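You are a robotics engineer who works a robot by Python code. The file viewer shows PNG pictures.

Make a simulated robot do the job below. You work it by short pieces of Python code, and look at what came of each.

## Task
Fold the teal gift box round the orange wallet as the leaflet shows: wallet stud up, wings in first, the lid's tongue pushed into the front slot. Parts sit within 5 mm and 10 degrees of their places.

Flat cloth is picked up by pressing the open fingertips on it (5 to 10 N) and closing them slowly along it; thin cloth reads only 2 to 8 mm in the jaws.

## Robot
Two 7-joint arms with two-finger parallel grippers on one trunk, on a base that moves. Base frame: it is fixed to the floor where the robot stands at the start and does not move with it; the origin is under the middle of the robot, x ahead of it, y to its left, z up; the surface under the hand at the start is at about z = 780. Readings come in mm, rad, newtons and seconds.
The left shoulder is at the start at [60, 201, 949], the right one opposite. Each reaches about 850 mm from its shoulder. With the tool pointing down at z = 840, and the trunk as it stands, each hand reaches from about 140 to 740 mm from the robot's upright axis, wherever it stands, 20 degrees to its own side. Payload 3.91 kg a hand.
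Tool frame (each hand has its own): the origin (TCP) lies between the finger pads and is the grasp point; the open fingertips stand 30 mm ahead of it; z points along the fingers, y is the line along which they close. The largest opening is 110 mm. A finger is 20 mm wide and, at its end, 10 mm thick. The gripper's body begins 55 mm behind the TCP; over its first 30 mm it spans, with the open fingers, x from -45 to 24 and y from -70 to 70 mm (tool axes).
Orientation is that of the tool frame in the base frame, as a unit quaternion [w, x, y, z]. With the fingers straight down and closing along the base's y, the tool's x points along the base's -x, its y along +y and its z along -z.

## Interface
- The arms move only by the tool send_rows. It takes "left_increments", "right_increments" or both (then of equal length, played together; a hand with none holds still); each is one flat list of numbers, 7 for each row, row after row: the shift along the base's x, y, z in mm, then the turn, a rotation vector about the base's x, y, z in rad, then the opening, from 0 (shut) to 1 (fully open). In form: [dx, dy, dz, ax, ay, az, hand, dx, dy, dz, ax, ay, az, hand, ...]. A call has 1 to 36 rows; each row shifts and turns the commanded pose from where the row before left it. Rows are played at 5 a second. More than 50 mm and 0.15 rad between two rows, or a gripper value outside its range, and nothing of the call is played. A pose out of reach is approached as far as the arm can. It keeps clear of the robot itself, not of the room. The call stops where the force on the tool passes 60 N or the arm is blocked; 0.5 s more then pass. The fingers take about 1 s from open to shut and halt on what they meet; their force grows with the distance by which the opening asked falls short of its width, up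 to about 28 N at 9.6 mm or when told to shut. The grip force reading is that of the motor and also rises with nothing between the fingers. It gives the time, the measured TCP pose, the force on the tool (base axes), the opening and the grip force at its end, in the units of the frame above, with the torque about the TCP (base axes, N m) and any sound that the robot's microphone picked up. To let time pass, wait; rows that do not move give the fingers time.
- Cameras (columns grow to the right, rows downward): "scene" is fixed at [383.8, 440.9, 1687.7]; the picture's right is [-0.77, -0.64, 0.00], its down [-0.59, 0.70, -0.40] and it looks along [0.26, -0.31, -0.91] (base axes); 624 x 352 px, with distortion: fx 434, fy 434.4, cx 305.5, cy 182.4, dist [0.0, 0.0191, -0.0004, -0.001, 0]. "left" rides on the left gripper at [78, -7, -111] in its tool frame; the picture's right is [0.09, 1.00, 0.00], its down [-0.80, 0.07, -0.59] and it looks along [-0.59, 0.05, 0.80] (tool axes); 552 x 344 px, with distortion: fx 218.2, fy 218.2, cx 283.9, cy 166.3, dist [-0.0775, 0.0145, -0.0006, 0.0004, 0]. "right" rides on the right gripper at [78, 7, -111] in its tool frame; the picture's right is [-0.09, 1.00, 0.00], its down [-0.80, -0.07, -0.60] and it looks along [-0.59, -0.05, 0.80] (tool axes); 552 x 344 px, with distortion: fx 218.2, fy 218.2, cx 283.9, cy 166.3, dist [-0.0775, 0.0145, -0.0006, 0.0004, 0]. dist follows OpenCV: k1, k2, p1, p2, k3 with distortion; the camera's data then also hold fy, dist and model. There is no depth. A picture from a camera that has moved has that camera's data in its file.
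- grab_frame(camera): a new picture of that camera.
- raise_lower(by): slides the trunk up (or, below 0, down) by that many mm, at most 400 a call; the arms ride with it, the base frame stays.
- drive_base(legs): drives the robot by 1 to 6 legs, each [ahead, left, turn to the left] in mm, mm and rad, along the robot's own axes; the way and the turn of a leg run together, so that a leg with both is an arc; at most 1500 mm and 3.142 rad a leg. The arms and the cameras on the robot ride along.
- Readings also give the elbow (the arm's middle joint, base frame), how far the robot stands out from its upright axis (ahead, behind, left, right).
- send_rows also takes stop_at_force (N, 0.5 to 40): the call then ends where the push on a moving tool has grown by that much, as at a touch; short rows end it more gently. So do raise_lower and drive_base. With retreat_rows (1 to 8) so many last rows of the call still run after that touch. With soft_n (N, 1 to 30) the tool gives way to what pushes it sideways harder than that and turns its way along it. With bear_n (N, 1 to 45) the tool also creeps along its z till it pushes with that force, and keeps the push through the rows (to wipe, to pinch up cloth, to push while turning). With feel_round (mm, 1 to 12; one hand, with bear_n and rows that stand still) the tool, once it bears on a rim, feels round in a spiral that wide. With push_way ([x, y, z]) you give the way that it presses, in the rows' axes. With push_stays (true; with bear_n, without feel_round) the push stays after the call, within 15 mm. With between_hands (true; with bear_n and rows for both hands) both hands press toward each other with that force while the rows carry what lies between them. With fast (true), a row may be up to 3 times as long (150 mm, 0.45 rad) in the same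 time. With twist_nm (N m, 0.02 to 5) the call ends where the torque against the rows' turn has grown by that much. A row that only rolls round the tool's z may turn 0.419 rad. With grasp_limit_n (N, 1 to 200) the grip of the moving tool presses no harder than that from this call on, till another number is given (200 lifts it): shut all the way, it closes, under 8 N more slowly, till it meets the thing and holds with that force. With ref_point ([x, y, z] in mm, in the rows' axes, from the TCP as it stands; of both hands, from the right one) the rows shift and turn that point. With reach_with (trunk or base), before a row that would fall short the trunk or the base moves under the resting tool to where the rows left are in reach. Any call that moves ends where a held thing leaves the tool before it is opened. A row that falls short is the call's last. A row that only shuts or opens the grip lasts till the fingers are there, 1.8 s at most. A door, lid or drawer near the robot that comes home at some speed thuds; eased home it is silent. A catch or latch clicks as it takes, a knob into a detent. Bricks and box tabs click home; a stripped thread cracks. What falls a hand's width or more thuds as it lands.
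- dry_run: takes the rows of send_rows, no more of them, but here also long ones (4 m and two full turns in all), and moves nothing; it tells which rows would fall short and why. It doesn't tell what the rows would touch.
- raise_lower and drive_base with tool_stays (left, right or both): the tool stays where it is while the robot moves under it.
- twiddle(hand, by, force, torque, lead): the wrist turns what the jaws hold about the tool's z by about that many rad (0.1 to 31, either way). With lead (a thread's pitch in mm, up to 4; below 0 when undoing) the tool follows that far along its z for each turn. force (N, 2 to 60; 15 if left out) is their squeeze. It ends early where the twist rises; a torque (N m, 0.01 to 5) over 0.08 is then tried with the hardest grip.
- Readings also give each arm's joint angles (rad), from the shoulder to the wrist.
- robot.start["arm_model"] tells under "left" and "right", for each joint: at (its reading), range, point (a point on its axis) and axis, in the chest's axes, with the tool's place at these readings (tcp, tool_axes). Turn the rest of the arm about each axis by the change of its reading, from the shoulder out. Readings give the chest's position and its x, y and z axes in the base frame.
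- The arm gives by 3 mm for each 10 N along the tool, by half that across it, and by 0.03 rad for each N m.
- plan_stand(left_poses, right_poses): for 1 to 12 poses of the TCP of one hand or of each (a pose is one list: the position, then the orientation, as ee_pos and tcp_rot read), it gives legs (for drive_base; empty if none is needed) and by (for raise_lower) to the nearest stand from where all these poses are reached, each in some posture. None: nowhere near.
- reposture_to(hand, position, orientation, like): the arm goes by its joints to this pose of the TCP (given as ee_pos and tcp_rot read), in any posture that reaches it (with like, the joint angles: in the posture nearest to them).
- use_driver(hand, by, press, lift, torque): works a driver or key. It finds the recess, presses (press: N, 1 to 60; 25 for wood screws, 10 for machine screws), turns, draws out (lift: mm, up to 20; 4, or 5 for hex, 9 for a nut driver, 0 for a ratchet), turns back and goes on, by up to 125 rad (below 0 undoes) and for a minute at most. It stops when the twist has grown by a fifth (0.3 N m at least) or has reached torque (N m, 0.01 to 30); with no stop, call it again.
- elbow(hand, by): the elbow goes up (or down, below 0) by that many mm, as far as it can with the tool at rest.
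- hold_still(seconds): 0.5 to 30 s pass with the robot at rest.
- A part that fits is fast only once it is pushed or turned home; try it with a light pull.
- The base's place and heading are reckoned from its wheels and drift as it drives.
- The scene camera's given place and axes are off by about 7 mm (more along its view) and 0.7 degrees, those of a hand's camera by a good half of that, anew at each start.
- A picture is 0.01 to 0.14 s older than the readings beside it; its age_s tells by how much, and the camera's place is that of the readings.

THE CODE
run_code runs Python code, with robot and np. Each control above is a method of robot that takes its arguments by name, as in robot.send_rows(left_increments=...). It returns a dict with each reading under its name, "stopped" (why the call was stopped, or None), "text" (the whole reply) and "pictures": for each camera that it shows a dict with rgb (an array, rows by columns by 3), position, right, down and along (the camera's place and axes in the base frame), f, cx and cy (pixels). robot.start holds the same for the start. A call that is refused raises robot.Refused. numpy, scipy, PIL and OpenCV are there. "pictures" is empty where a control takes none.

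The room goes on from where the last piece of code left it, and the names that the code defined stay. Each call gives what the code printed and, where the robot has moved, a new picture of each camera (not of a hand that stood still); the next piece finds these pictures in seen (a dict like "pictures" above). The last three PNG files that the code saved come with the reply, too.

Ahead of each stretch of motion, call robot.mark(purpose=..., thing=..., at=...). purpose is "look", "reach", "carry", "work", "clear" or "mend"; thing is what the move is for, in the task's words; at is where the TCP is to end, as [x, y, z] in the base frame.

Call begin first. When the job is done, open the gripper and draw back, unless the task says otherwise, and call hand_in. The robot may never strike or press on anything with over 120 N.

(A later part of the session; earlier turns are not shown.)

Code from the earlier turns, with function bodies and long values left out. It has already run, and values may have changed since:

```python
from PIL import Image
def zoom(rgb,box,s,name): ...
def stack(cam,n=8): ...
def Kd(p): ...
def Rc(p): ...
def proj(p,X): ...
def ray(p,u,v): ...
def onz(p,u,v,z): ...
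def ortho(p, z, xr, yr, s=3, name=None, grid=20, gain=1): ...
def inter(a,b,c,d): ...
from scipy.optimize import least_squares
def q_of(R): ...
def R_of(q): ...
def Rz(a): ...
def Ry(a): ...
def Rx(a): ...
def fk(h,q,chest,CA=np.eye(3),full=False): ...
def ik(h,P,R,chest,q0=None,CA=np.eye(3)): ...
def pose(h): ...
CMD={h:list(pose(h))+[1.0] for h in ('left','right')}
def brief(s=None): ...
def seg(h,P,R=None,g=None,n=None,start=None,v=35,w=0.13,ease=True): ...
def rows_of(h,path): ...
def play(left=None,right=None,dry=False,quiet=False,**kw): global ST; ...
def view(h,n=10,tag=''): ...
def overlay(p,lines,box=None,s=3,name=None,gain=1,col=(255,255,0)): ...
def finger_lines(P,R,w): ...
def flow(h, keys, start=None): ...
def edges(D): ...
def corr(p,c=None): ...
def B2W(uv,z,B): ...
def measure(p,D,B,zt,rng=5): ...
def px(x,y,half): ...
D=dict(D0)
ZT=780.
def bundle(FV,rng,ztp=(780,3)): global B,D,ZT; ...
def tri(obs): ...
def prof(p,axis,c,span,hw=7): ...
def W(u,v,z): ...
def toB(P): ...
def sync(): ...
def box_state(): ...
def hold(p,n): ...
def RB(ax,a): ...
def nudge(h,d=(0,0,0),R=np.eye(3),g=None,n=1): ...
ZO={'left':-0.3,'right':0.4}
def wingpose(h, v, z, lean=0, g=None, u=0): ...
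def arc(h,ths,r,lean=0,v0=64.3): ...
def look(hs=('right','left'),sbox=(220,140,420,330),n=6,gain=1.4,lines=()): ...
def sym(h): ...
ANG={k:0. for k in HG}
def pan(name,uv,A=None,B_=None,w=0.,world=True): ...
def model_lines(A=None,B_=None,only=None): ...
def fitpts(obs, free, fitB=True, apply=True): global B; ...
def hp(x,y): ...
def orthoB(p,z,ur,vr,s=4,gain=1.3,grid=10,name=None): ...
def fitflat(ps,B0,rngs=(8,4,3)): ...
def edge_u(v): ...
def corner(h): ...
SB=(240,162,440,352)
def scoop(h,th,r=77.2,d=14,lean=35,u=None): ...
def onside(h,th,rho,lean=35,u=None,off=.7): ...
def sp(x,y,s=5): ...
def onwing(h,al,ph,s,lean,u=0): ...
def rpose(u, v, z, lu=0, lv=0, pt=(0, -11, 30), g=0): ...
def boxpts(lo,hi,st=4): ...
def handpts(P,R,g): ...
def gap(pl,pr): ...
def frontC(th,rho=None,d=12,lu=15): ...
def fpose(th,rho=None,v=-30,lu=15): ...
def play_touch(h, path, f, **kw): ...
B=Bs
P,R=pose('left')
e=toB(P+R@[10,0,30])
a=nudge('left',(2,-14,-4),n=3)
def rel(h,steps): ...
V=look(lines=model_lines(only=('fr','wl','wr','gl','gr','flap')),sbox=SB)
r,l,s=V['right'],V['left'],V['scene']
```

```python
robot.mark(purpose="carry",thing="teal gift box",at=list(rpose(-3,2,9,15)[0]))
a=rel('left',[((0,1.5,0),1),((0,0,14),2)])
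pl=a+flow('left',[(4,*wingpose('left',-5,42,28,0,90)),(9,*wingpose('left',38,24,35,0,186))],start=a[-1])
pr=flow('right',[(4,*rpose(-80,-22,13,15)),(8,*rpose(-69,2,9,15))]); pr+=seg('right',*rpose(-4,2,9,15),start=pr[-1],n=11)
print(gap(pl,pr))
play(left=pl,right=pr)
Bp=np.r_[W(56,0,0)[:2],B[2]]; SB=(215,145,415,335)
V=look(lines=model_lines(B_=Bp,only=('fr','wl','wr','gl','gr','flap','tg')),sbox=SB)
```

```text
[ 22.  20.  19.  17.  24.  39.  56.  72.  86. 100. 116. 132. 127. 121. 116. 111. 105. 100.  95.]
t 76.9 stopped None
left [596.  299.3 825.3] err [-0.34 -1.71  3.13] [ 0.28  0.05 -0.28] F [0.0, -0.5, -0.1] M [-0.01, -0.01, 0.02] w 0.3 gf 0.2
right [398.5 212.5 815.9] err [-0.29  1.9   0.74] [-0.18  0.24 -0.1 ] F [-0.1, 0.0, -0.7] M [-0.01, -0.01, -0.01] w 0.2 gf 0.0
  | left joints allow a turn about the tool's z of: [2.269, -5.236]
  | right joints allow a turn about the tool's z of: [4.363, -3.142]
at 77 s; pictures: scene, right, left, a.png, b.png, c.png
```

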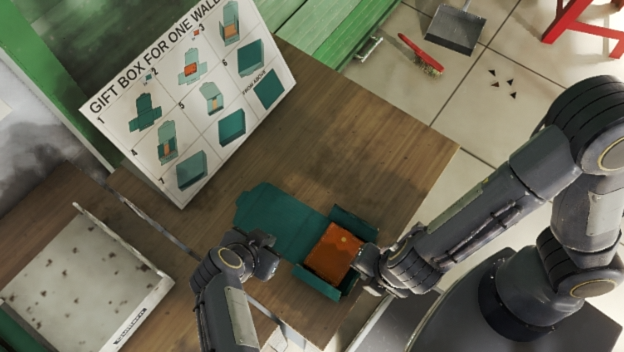

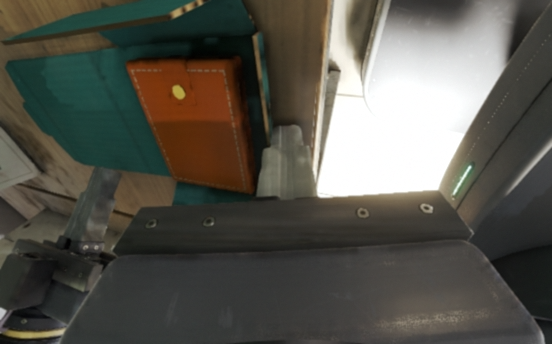

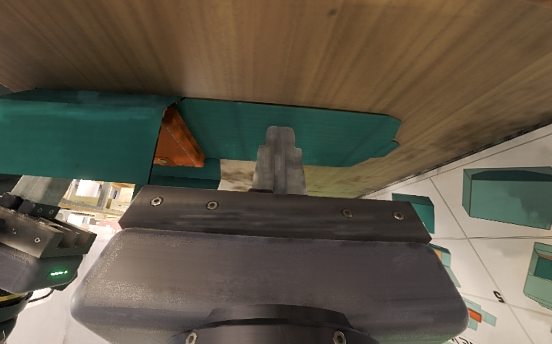

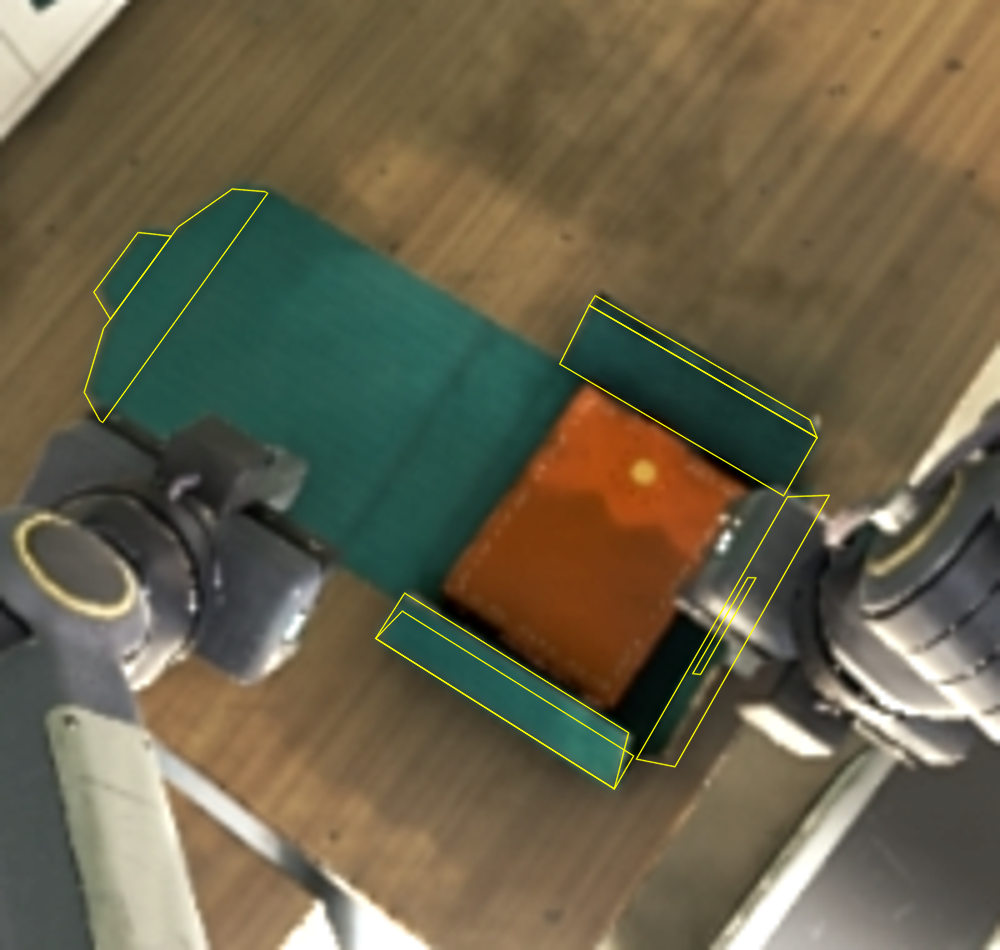

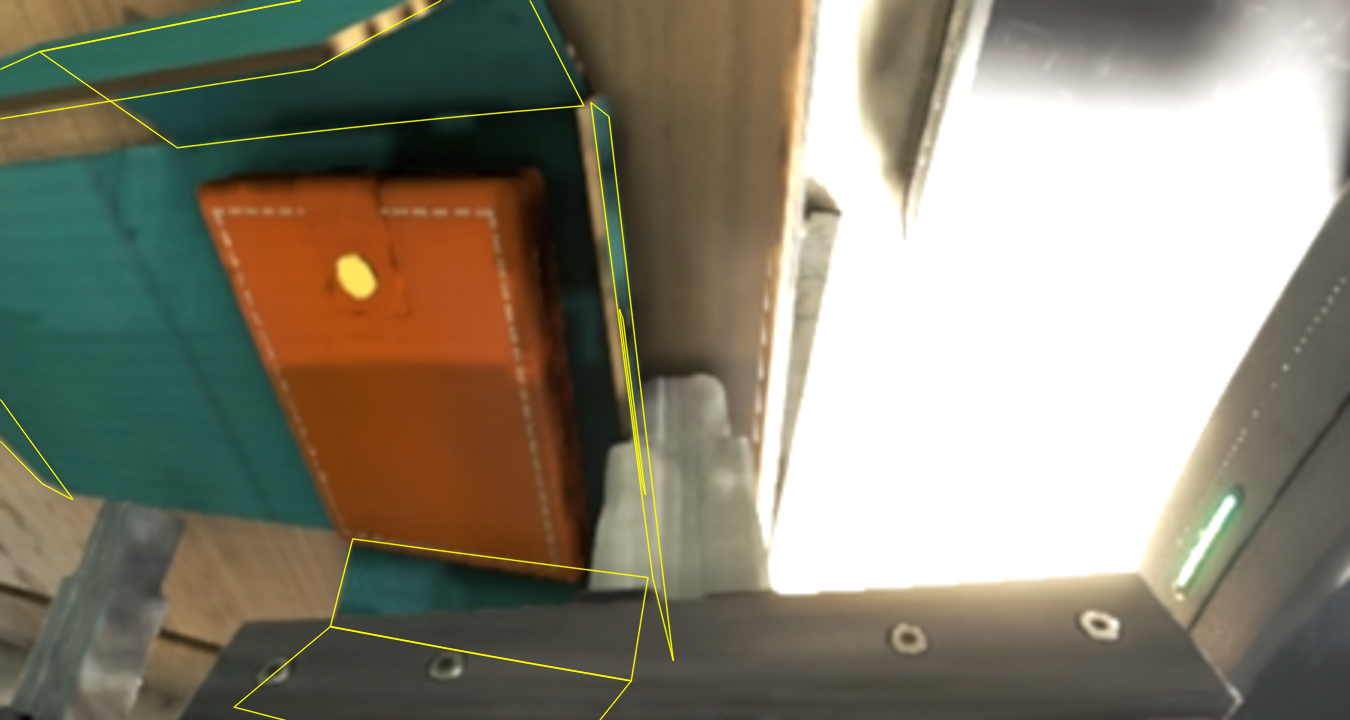

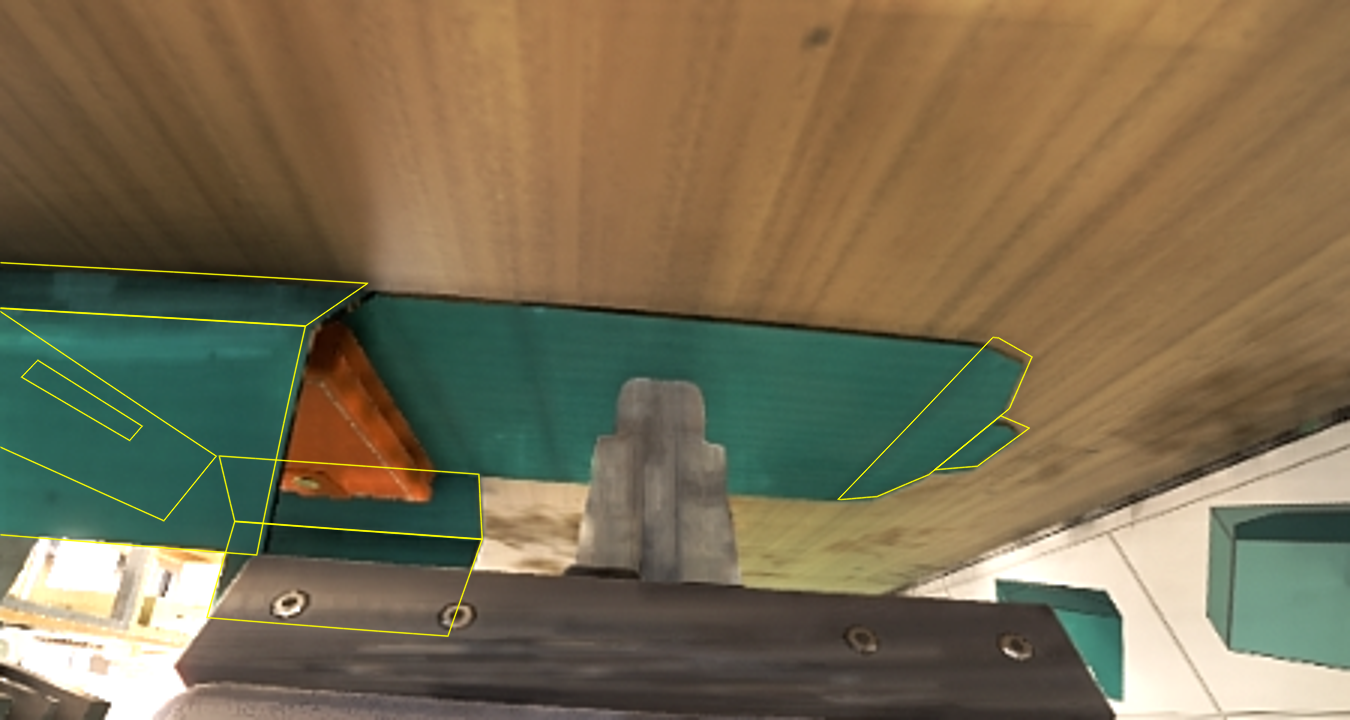

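```python
CMD['left'][0]+=[-.5,-1.4,2.5]; CMD['right'][0]+=[-.3,1.3,.3]; ZO.update(left=.1,right=.6)
r,l,s=V['right'],V['left'],V['scene']
def lidfit(ps,B0,rngs=(4,3),ks=None):
    Bn=np.array(B0,float); E=edges(D); ks=ks or list(range(7,19))
    for rng in rngs:
        M=[measure(p,D,Bn,ZT,rng) for p in ps]; M=[m[np.isin(m[:,0],ks)] if len(m) else m for m in M]
        def f(x):
            r=[]
            for p,m in zip(ps,M):
                if len(m)==0: continue
                k=m[:,0].astype(int); uv=E[k,0]+(E[k,1]-E[k,0])*m[:,1:2]
                r.append(((proj(corr(p),B2W(uv,ZT+.6,x))-m[:,2:4])*m[:,4:6]).sum(1))
            return np.concatenate(r)
        s=least_squares(f,Bn,loss='soft_l1',f_scale=.4); Bn=s.x
    print('fit',Bn,len(s.fun),np.median(abs(s.fun)).round(2)); return Bn
B=lidfit([s],Bp); lidfit([l],B); lidfit([r],B)
Image.fromarray(np.clip(l['rgb'][150:344,380:552]*1.3,0,255).astype(np.uint8)).rotate(90,expand=True).resize((194*5,172*5),Image.LANCZOS).save('c.png')
GO=0.8; PAD=(0,-GO*55,30)
robot.mark(purpose="reach",thing="lid's tongue",at=list(rpose(253,0,0,0,0,PAD)[0]))
p0=CMD['right'][0]
pr=flow('right',[(2,p0+Rz(B[2])@[-12,0,25],None,0),(5,*rpose(-50,-15,90,10,0,(0,0,30))),(9,*rpose(80,-25,85,3,0,(0,0,30))),(13,*rpose(190,-10,40,0,0,(0,0,30))),(16,*rpose(254,-3,8,-.8,0,PAD))])
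for i,q in enumerate(pr): q[2]=0 if i<5 else GO
print(gap([CMD['left']],pr)); play(right=pr,dry=True)
```

```text
fit [476.84 218.16   7.92] 51 0.11
fit [477.03 217.73   8.03] 62 0.17
fit [474.86 217.49   8.18] 63 0.15
[102. 107. 111. 115. 114.  88.  84.  73.  66.  59.  48.  36.  35.  37.  36.  34.]
every row is in reach
at 77 s; pictures: scene, c.png
```

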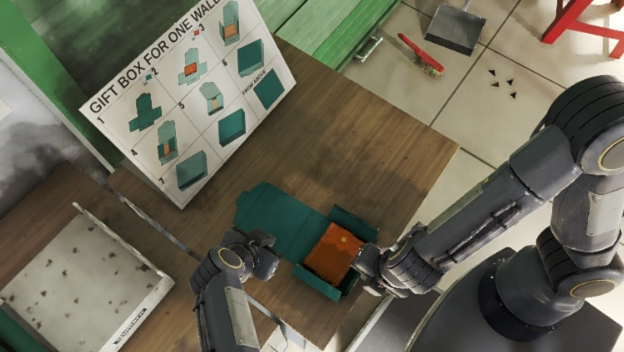

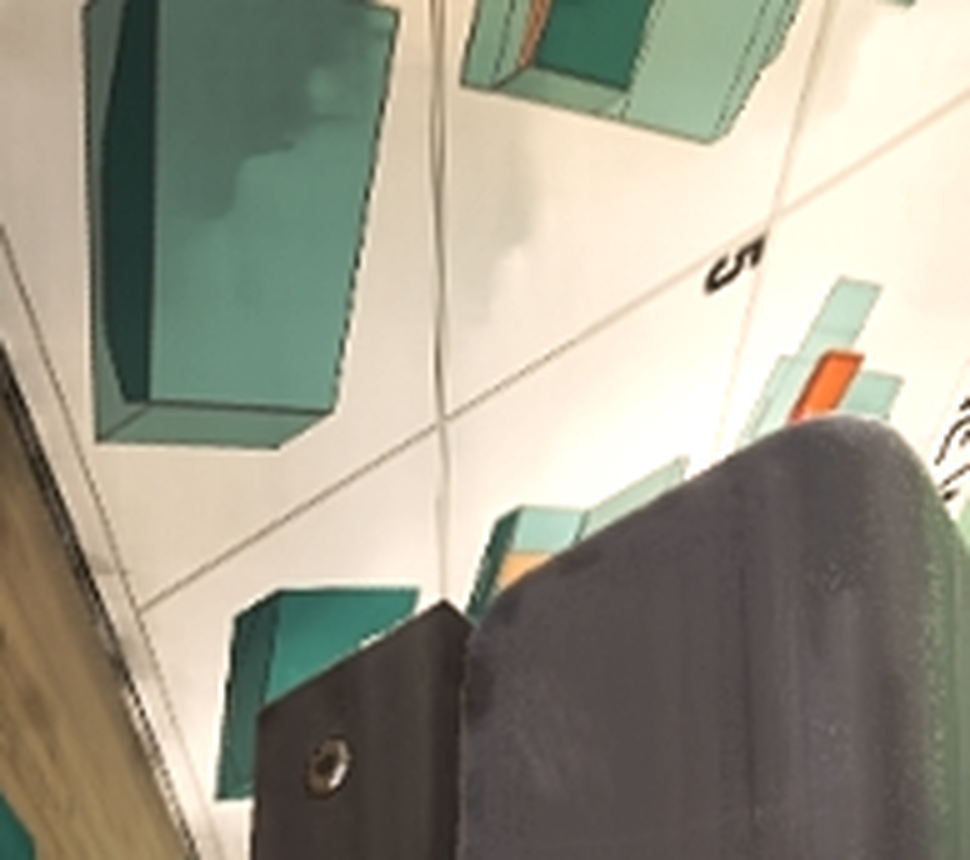

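```python
pr=flow('right',[(2,p0+Rz(B[2])@[-12,0,25],None,0),(5,*rpose(-50,-15,90,10,0,(0,0,30))),(9,*rpose(80,-25,85,3,0,(0,0,30))),(13,*rpose(190,-10,40,0,0,(0,0,30))),(16,*rpose(253,-2,5,-1.5,0,PAD))])
for i,q in enumerate(pr): q[2]=0 if i<5 else GO
play(right=pr)
V=look(lines=model_lines(only=('lid','flap','tg')),sbox=SB)
lidfit([V['right']],B)
```

```text
t 81.1 stopped None
left [596.  299.4 825.3] err [ 0.16 -0.21  0.63] [ 0.28  0.05 -0.28] F [0.1, 0.5, 0.5] M [0.0, 0.0, 0.0] w 0.3 gf 0.0
right [683.5 245.1 815.7] err [-1.41 -0.   -0.68] [-0.28 -0.3   0.2 ] F [-0.1, -0.2, 0.8] M [0.0, 0.02, -0.01] w 88.0 gf 0.1
  | right joints allow a turn about the tool's z of: [4.363, -1.92]
fit [477.23 218.28   7.93] 40 0.27
at 81 s; pictures: scene, right, a.png, b.png, c.png
```

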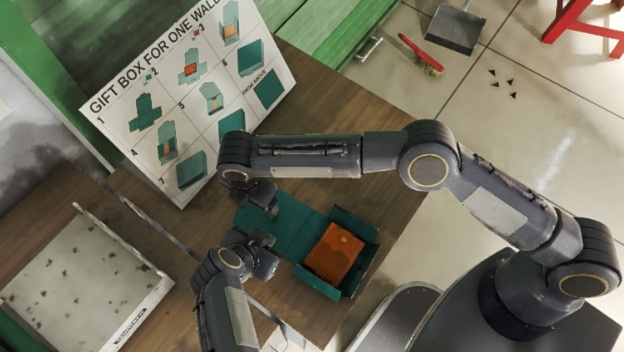

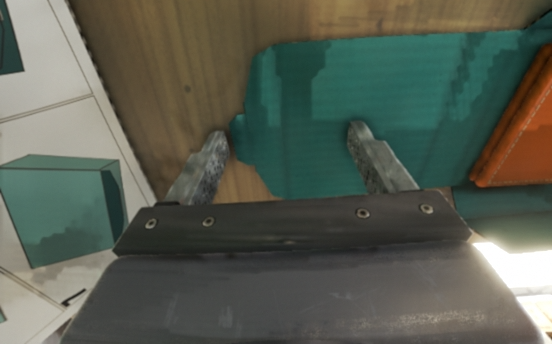

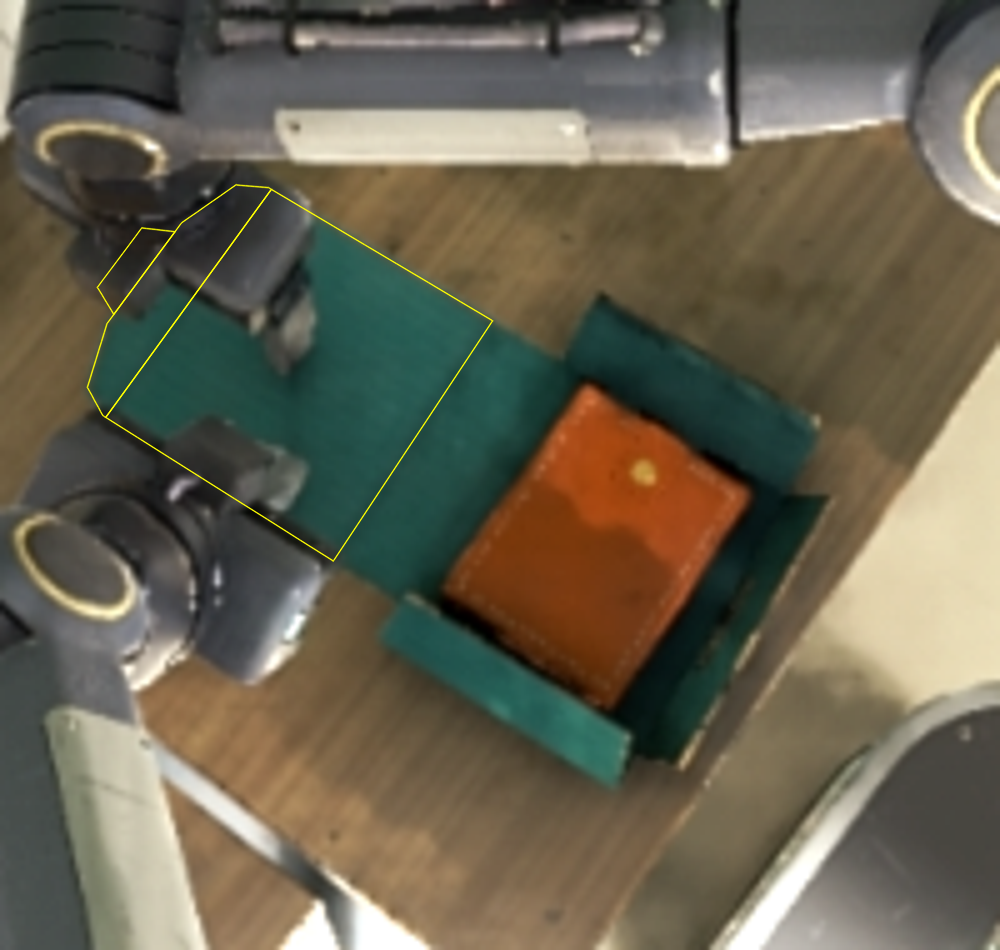

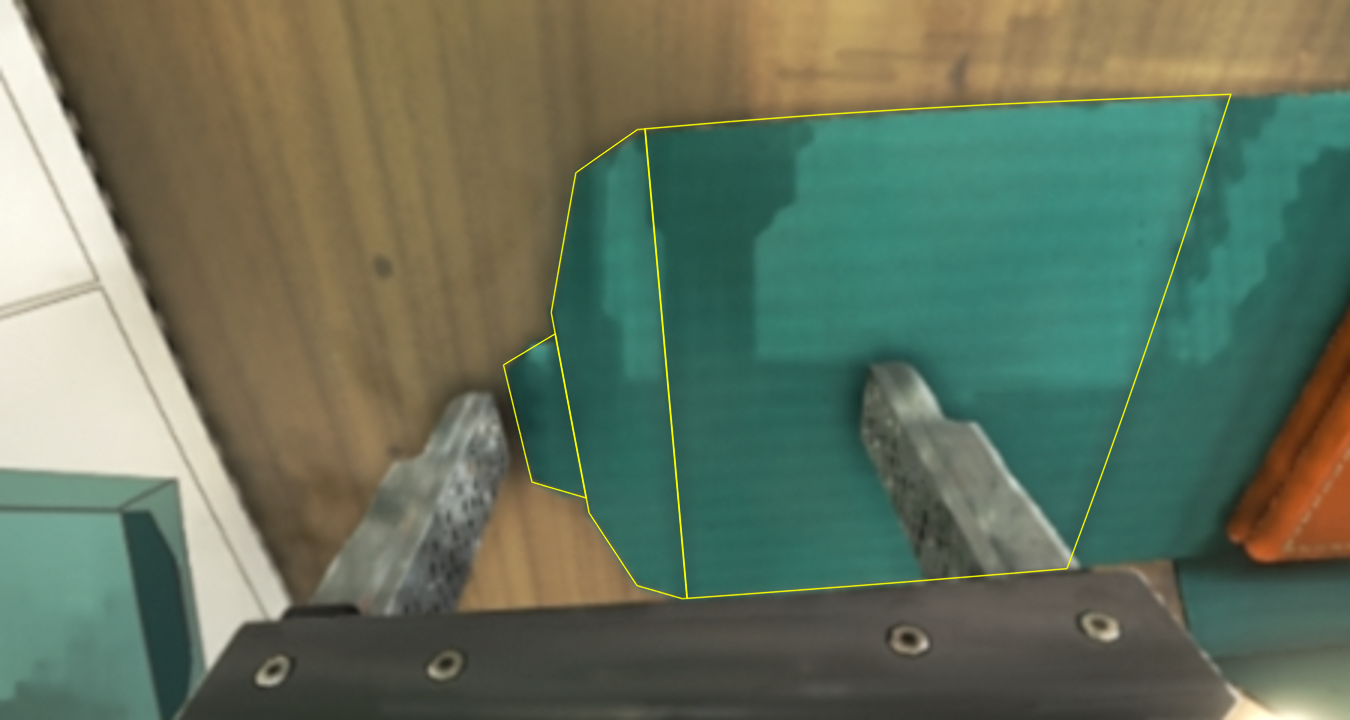

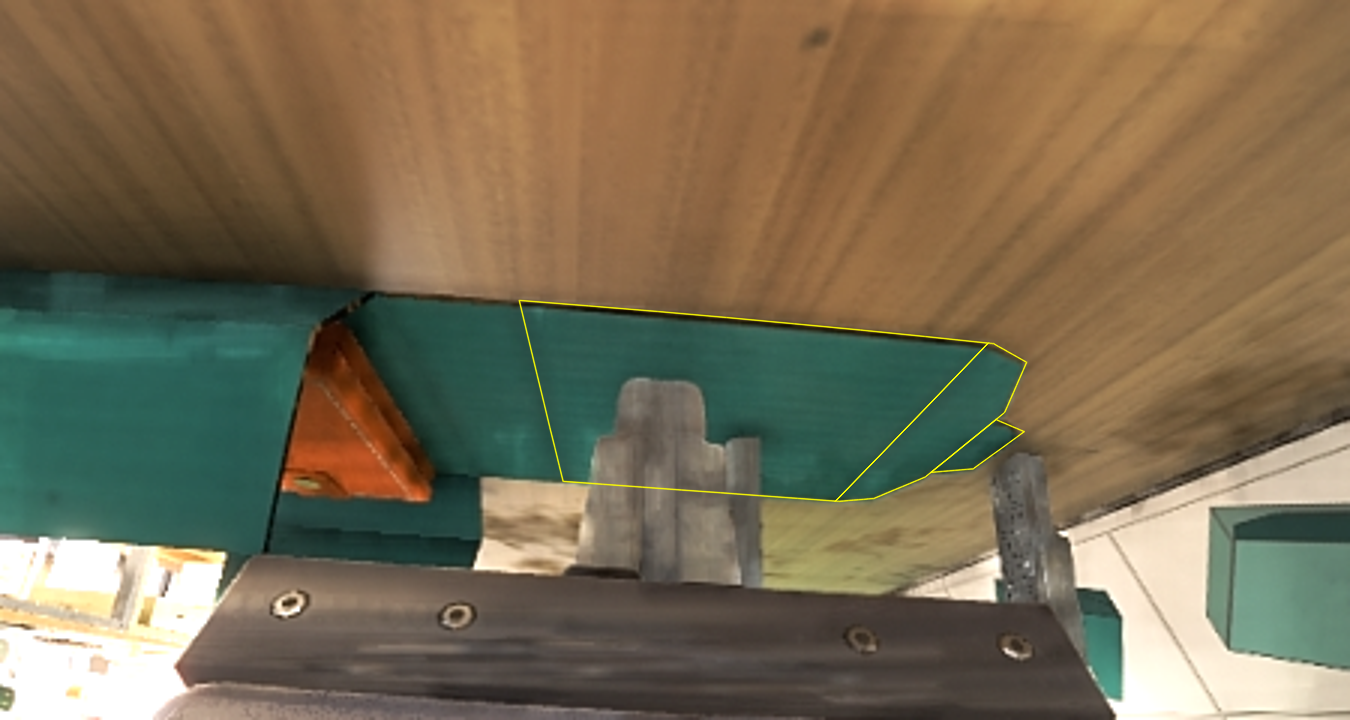

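```python
def tip(h,pt):
    P,R=pose(h); return toB(P+R@np.array(pt,float))
def ctip(h,pt): return toB(CMD[h][0]+CMD[h][1]@np.array(pt,float))
print(tip('left',(10,0,30)),ctip('left',(10,0,30)),tip('right',PAD))
dl=1.0-ctip('left',(10,0,30))[2]
play(left=hold(nudge('left',(0,-2,dl),n=4),3),right=hold(nudge('right',(0,0,-5.2),n=4),3),stop_at_force=7)
print(tip('left',(10,0,30)),tip('right',PAD))
```

```text
[129.22  55.17  15.31] [129.13  55.25  14.73] [251.74  -1.83   5.12]
t 82.7 stopped None
left [596.5 299.3 811.8] err [0.39 1.67 0.86] [ 0.28  0.09 -0.12] F [1.1, 0.3, 1.4] M [-0.01, -0.02, 0.02] w 0.3 gf 0.3
right [683.  243.8 811.7] err [-1.91 -1.3   0.52] [-0.28 -0.3   0.27] F [-1.6, 0.7, 2.0] M [0.05, -0.05, 0.02] w 87.8 gf 0.1
  | left joints allow a turn about the tool's z of: [2.269, -5.236]
  | right joints allow a turn about the tool's z of: [4.363, -1.92]
[129.7   55.01   1.81] [251.07  -2.99   1.12]
at 83 s; pictures: scene, right, left
```

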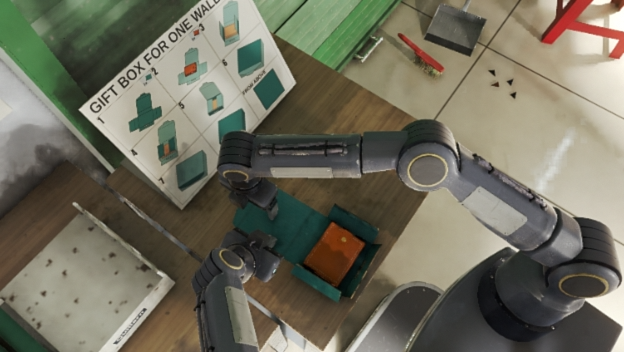

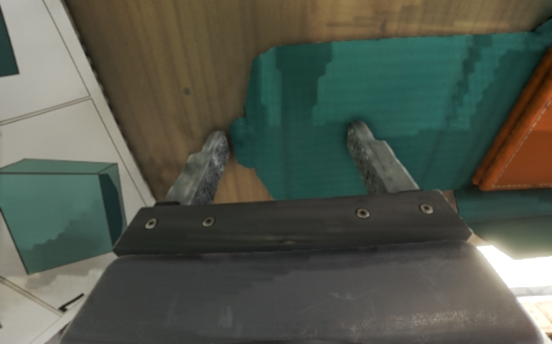

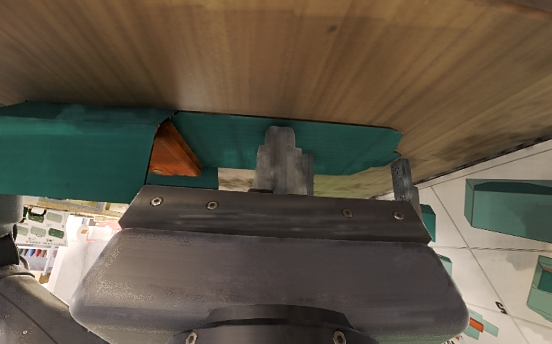

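```python
robot.mark(purpose="work",thing="lid's tongue",at=list(rpose(225,0,10,0,0,PAD)[0]))
play(right=rel('right',[((-4.6,0,-.2),3),((-1.2,0,2.6),1),((-1.6,0,3),1),((-2.2,0,2.5),1),((-2.5,0,1.5),1)]),left=nudge('left',(0,0,-.3)))
print(tip('left',(10,0,30)),tip('right',PAD))
def look2(rb,lb,lines=(),rs=8,ls=8,gain=1.7,n=8):
    out={h:view(h,n) for h in ('scene','right','left')}
    overlay(corr(out['scene']),lines,SB,4,'a.png',1.4); overlay(corr(out['right']),lines,rb,rs,'b.png',gain); overlay(corr(out['left']),lines,lb,ls,'c.png',gain)
    return out
V=look2((170,30,330,200),(310,100,450,200),model_lines(only=('lid',)),6,9)
```

```text
t 84.4 stopped None
left [596.3 299.1 811.7] err [0.19 1.47 1.06] [ 0.28  0.09 -0.12] F [-0.6, -0.4, 4.3] M [-0.01, 0.01, -0.03] w 0.3 gf 0.9
right [671.  242.4 820. ] err [-1.92 -1.03 -0.58] [-0.28 -0.3   0.11] F [0.8, -0.6, 0.5] M [0.04, -0.01, 0.03] w 87.8 gf 0.0
  | left joints allow a turn about the tool's z of: [2.269, -5.236]
  | right joints allow a turn about the tool's z of: [4.363, -1.92]
[129.47  54.83   1.71] [238.99  -2.85   9.42]
at 84 s; pictures: scene, right, a.png, b.png, c.png
```

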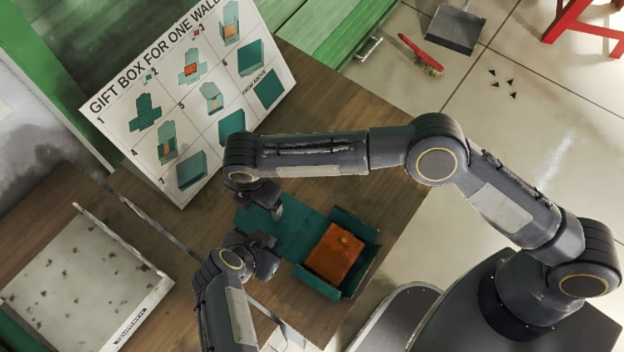

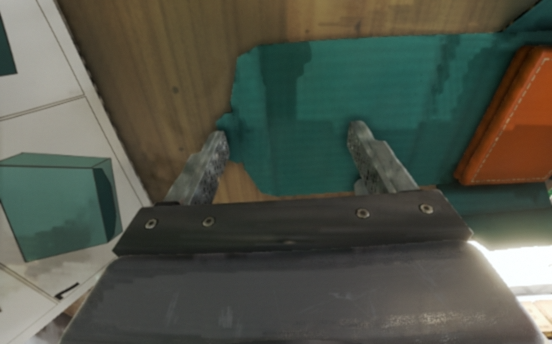

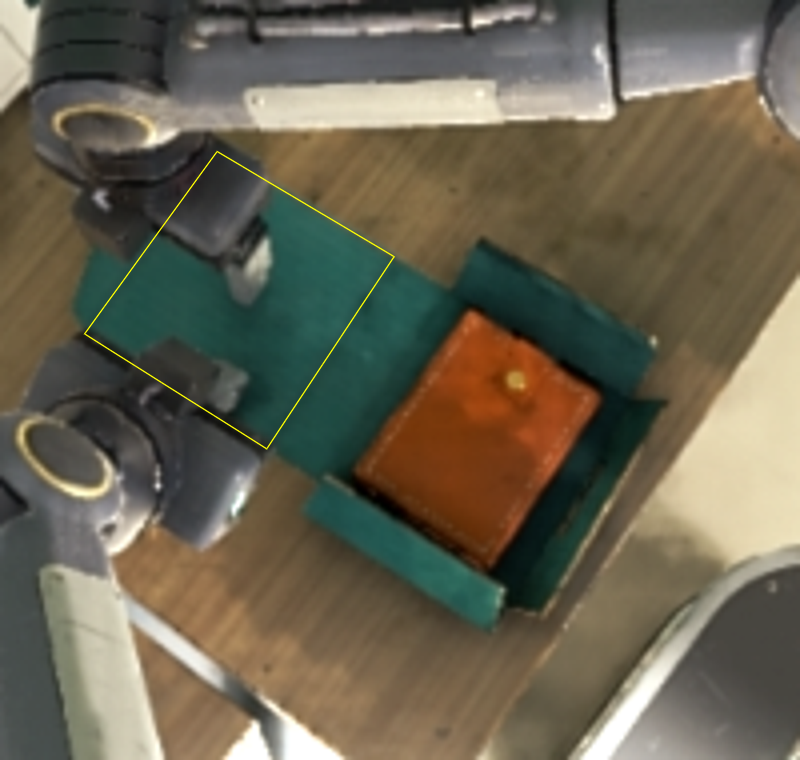

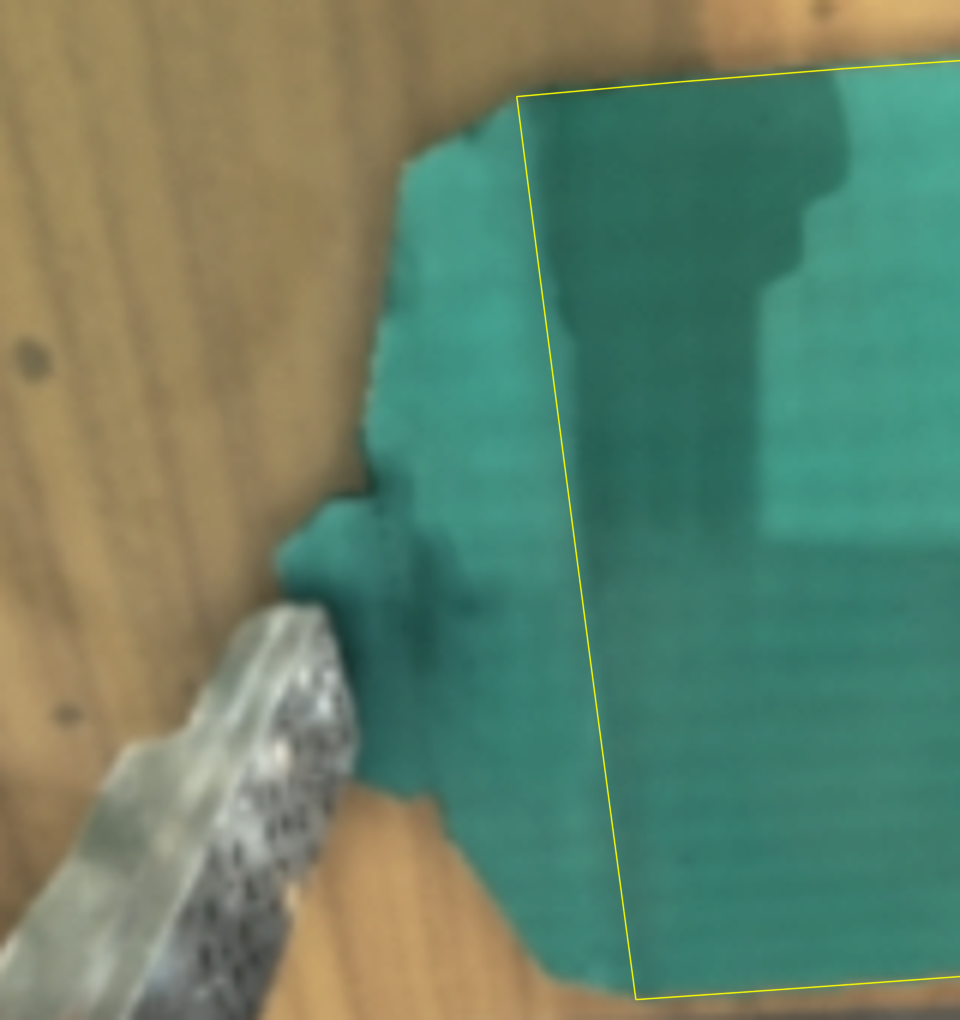

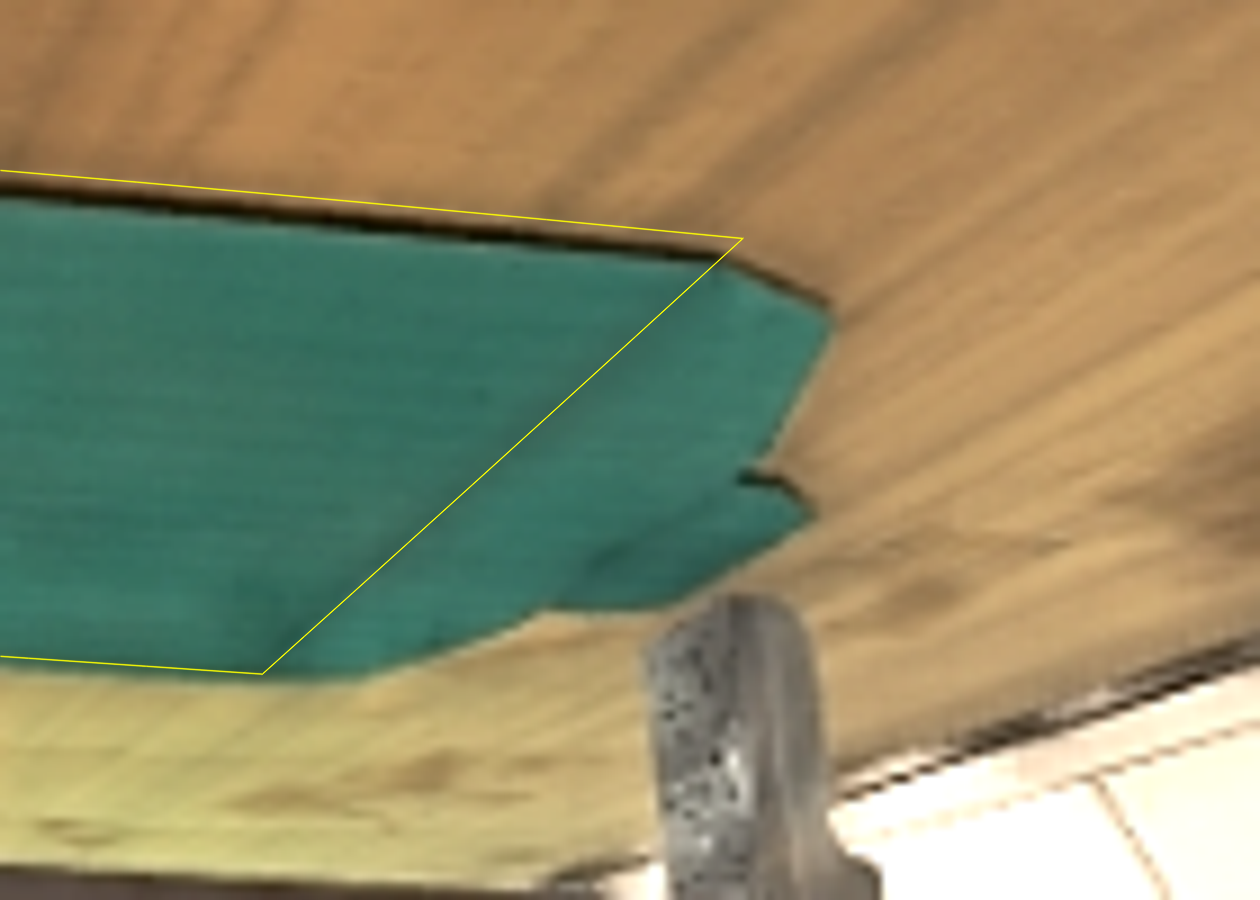

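```python
def cp(b,s): return lambda x,y:(b[0]+(x+.5)/s-.5,b[1]+(y+.5)/s-.5)
rp,lp=cp((170,30),6),cp((310,100),9); r,l,s=V['right'],V['left'],V['scene']
Bk=B.copy()
oR=[(r,'flap',(211,-63.8),rp(514,95)),(r,'flap',(224.3,-57),rp(402,163)),(r,'flap',(234.4,-28.5),rp(363,445)),(r,'flap',(234.4,-23.4),rp(371,491)),(r,'tg',(248,-16.9),rp(272,552)),(r,'flap',(234.4,23.4),rp(433,799)),(r,'flap',(224.3,57),rp(550,980)),(r,'flap',(211,63.8),rp(630,997)),(r,'lid',(135,-63.8),rp(959,58))]
oL=[(l,'flap',(211,63.8),lp(722,260)),(l,'flap',(224.3,57),lp(838,308)),(l,'flap',(234.4,28.5),lp(770,450)),(l,'flap',(234.4,23.4),lp(745,474)),(l,'tg',(248,16.9),lp(817,510)),(l,'flap',(234.4,-23.4),lp(543,609)),(l,'flap',(224.3,-57),lp(368,677)),(l,'tg',(248,-16.9),lp(672,603))]
fitpts(oR[:-1],['flap','tg'],apply=False); fitpts(oL,['flap','tg'],apply=False); fitpts(oR[:-1]+oL,['flap','tg'],apply=False)
lidfit([r],B,ks=[7,8,17,18]); lidfit([l],B,ks=[7,8,17,18])
```

```text
B [475.39 218.19   7.72] {'flap': np.float64(3.2), 'tg': np.float64(4.4)} res [ 0.7 -0.8 -0.2  1.8 -0.4 -0.2 -0.3 -1.  -0.6 -0.2  1.1  0.9 -1.  -0.9  0.6  0. ]
B [476.82 214.04   8.17] {'flap': np.float64(2.0), 'tg': np.float64(0.2)} res [ 0.7 -0.3 -0.7  0.5 -0.5  0.1 -0.6 -0.4  1.1 -0.3 -0.1  0.1  0.1 -0.  -0.1  0.3]
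B [475.33 216.7    8.02] {'flap': np.float64(4.6), 'tg': np.float64(-2.7)} res [ 0.5 -1.4 -0.4  1.5 -0.4 -0.2 -0.2 -1.  -0.2 -0.8  1.4  1.1 -0.4 -0.9  1.2 -0.2  1.2 -1.8 -0.1 -0.1 -0.1  0.3 -0.4 -0.3  1.4 -0.2 -0.2  0.4 -0.2 -0.1 -0.1
  0.5]
fit [478.23 218.06   7.84] 44 0.35
fit [476.12 217.36   7.55] 35 0.23
at 84 s; pictures: none, as the robot has not moved
```

```python
B=np.array([475.5,217.6,7.8]); ANG.update(flap=3.5,tg=1)
print(tip('right',PAD))
robot.mark(purpose="mend",thing="lid's tongue",at=list(rpose(238,0,5,0,0,PAD)[0]))
play(right=rel('right',[((8,1,-1.5),2),((3.5,1,-4),1),((0,0,-3.9),2),((-4.3,0,0),2),((-1.3,0,2.3),1),((-1.8,0,2),1),((-2.5,0,1.2),1),((-3,0,0),1)]))
print(tip('right',PAD))
V=look2((170,30,330,200),(310,100,450,200),model_lines(only=('lid',)),6,9)
```

```text
[240.4   -1.96   9.42]
t 87.0 stopped None
left [594.2 298.8 811.8] err [-1.91  1.17  1.16] [ 0.26  0.35 -0.37] F [-1.7, 0.2, 5.2] M [-0.03, 0.06, -0.05] w 0.3 gf 0.9
right [672.8 244.2 817.7] err [ 1.53 -1.02  1.02] [-0.42 -0.64 -0.21] F [6.5, -2.2, 0.9] M [-0.02, -0.27, -0.15] w 89.3 gf 3.1
  | right joints allow a turn about the tool's z of: [4.363, -2.094]
[242.59  -0.76   7.36]
at 87 s; pictures: scene, a.png, b.png, c.png
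```

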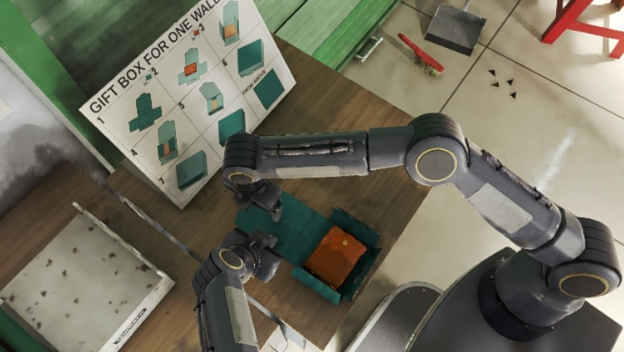

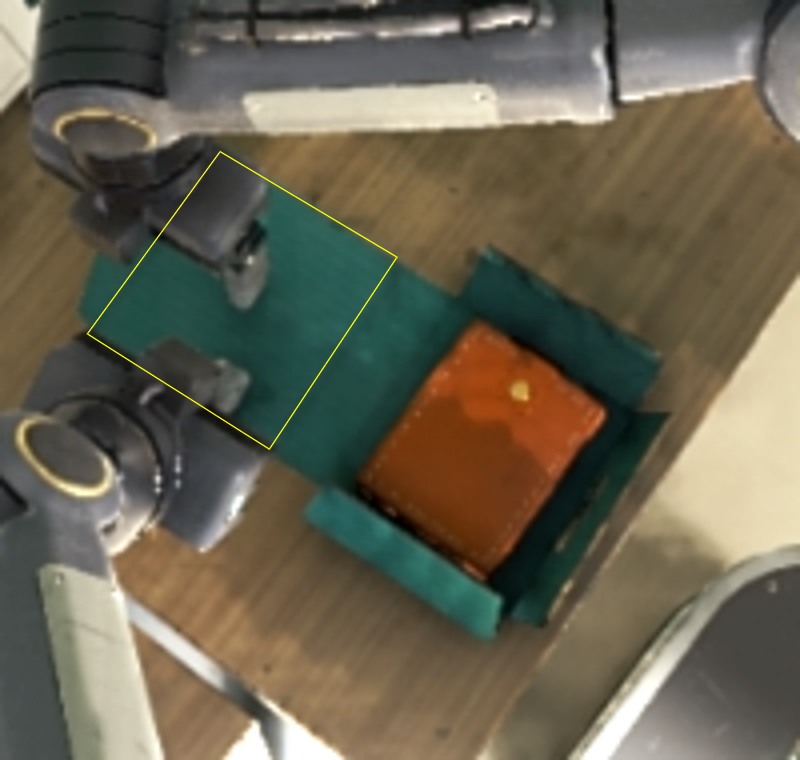

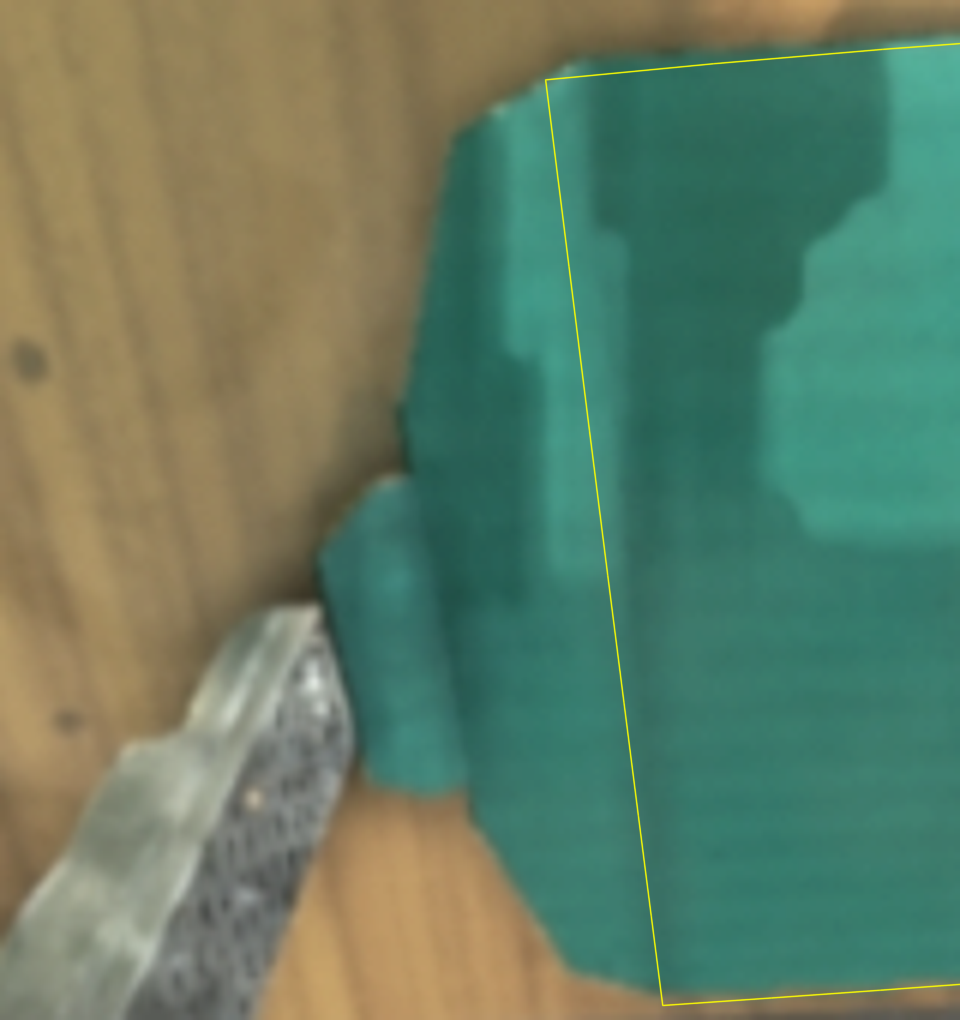

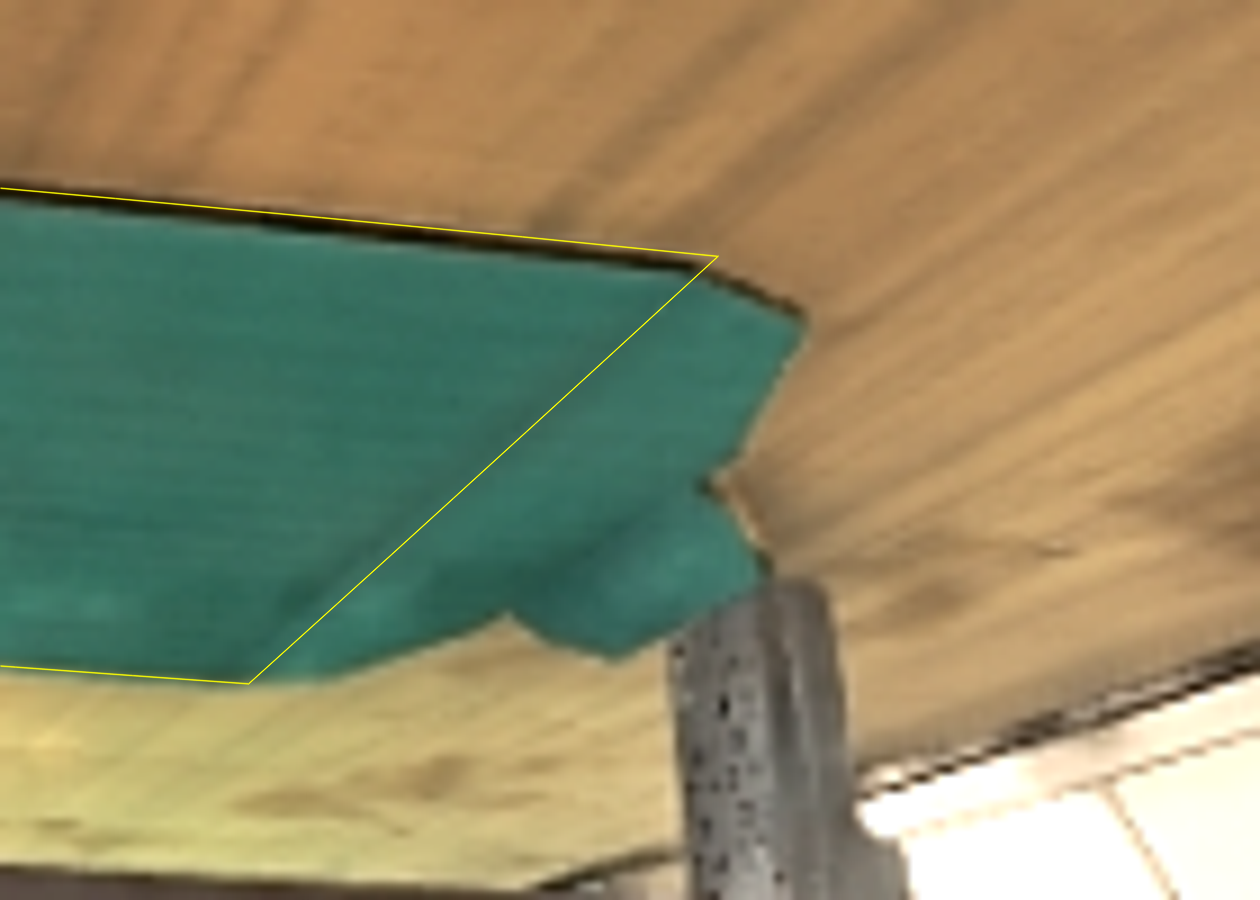

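```python
robot.mark(purpose="work",thing="lid's tongue",at=list(rpose(224,0,7,0,0,PAD)[0]))
play(left=nudge('left',(0,0,-2),n=1),right=rel('right',[((0,0,.5),1),((-1.5,0,2.2),1),((-2.3,0,1.5),1),((-3,0,.7),1),((-2.8,0,0),1)]))
print(tip('right',PAD))
V=look2((170,30,330,200),(310,100,450,200),model_lines(only=('lid',)),6,9)
```

```text
t 88.5 stopped None
left [594.1 298.9 811.6] err [-2.01  1.27  2.96] [ 0.09  0.32 -0.45] F [-2.3, -0.3, 9.1] M [-0.03, 0.02, -0.01] w 0.3 gf 0.5
right [659.7 243.  821.6] err [-2.05 -0.92  0.02] [-0.22 -0.05 -0.05] F [0.9, -0.4, 0.5] M [0.01, -0.05, -0.02] w 88.4 gf 0.2
  | left joints allow a turn about the tool's z of: [2.269, -5.236]
  | right joints allow a turn about the tool's z of: [4.363, -2.094]
[229.16   0.1   10.84]
at 89 s; pictures: scene, right, a.png, b.png, c.png
```

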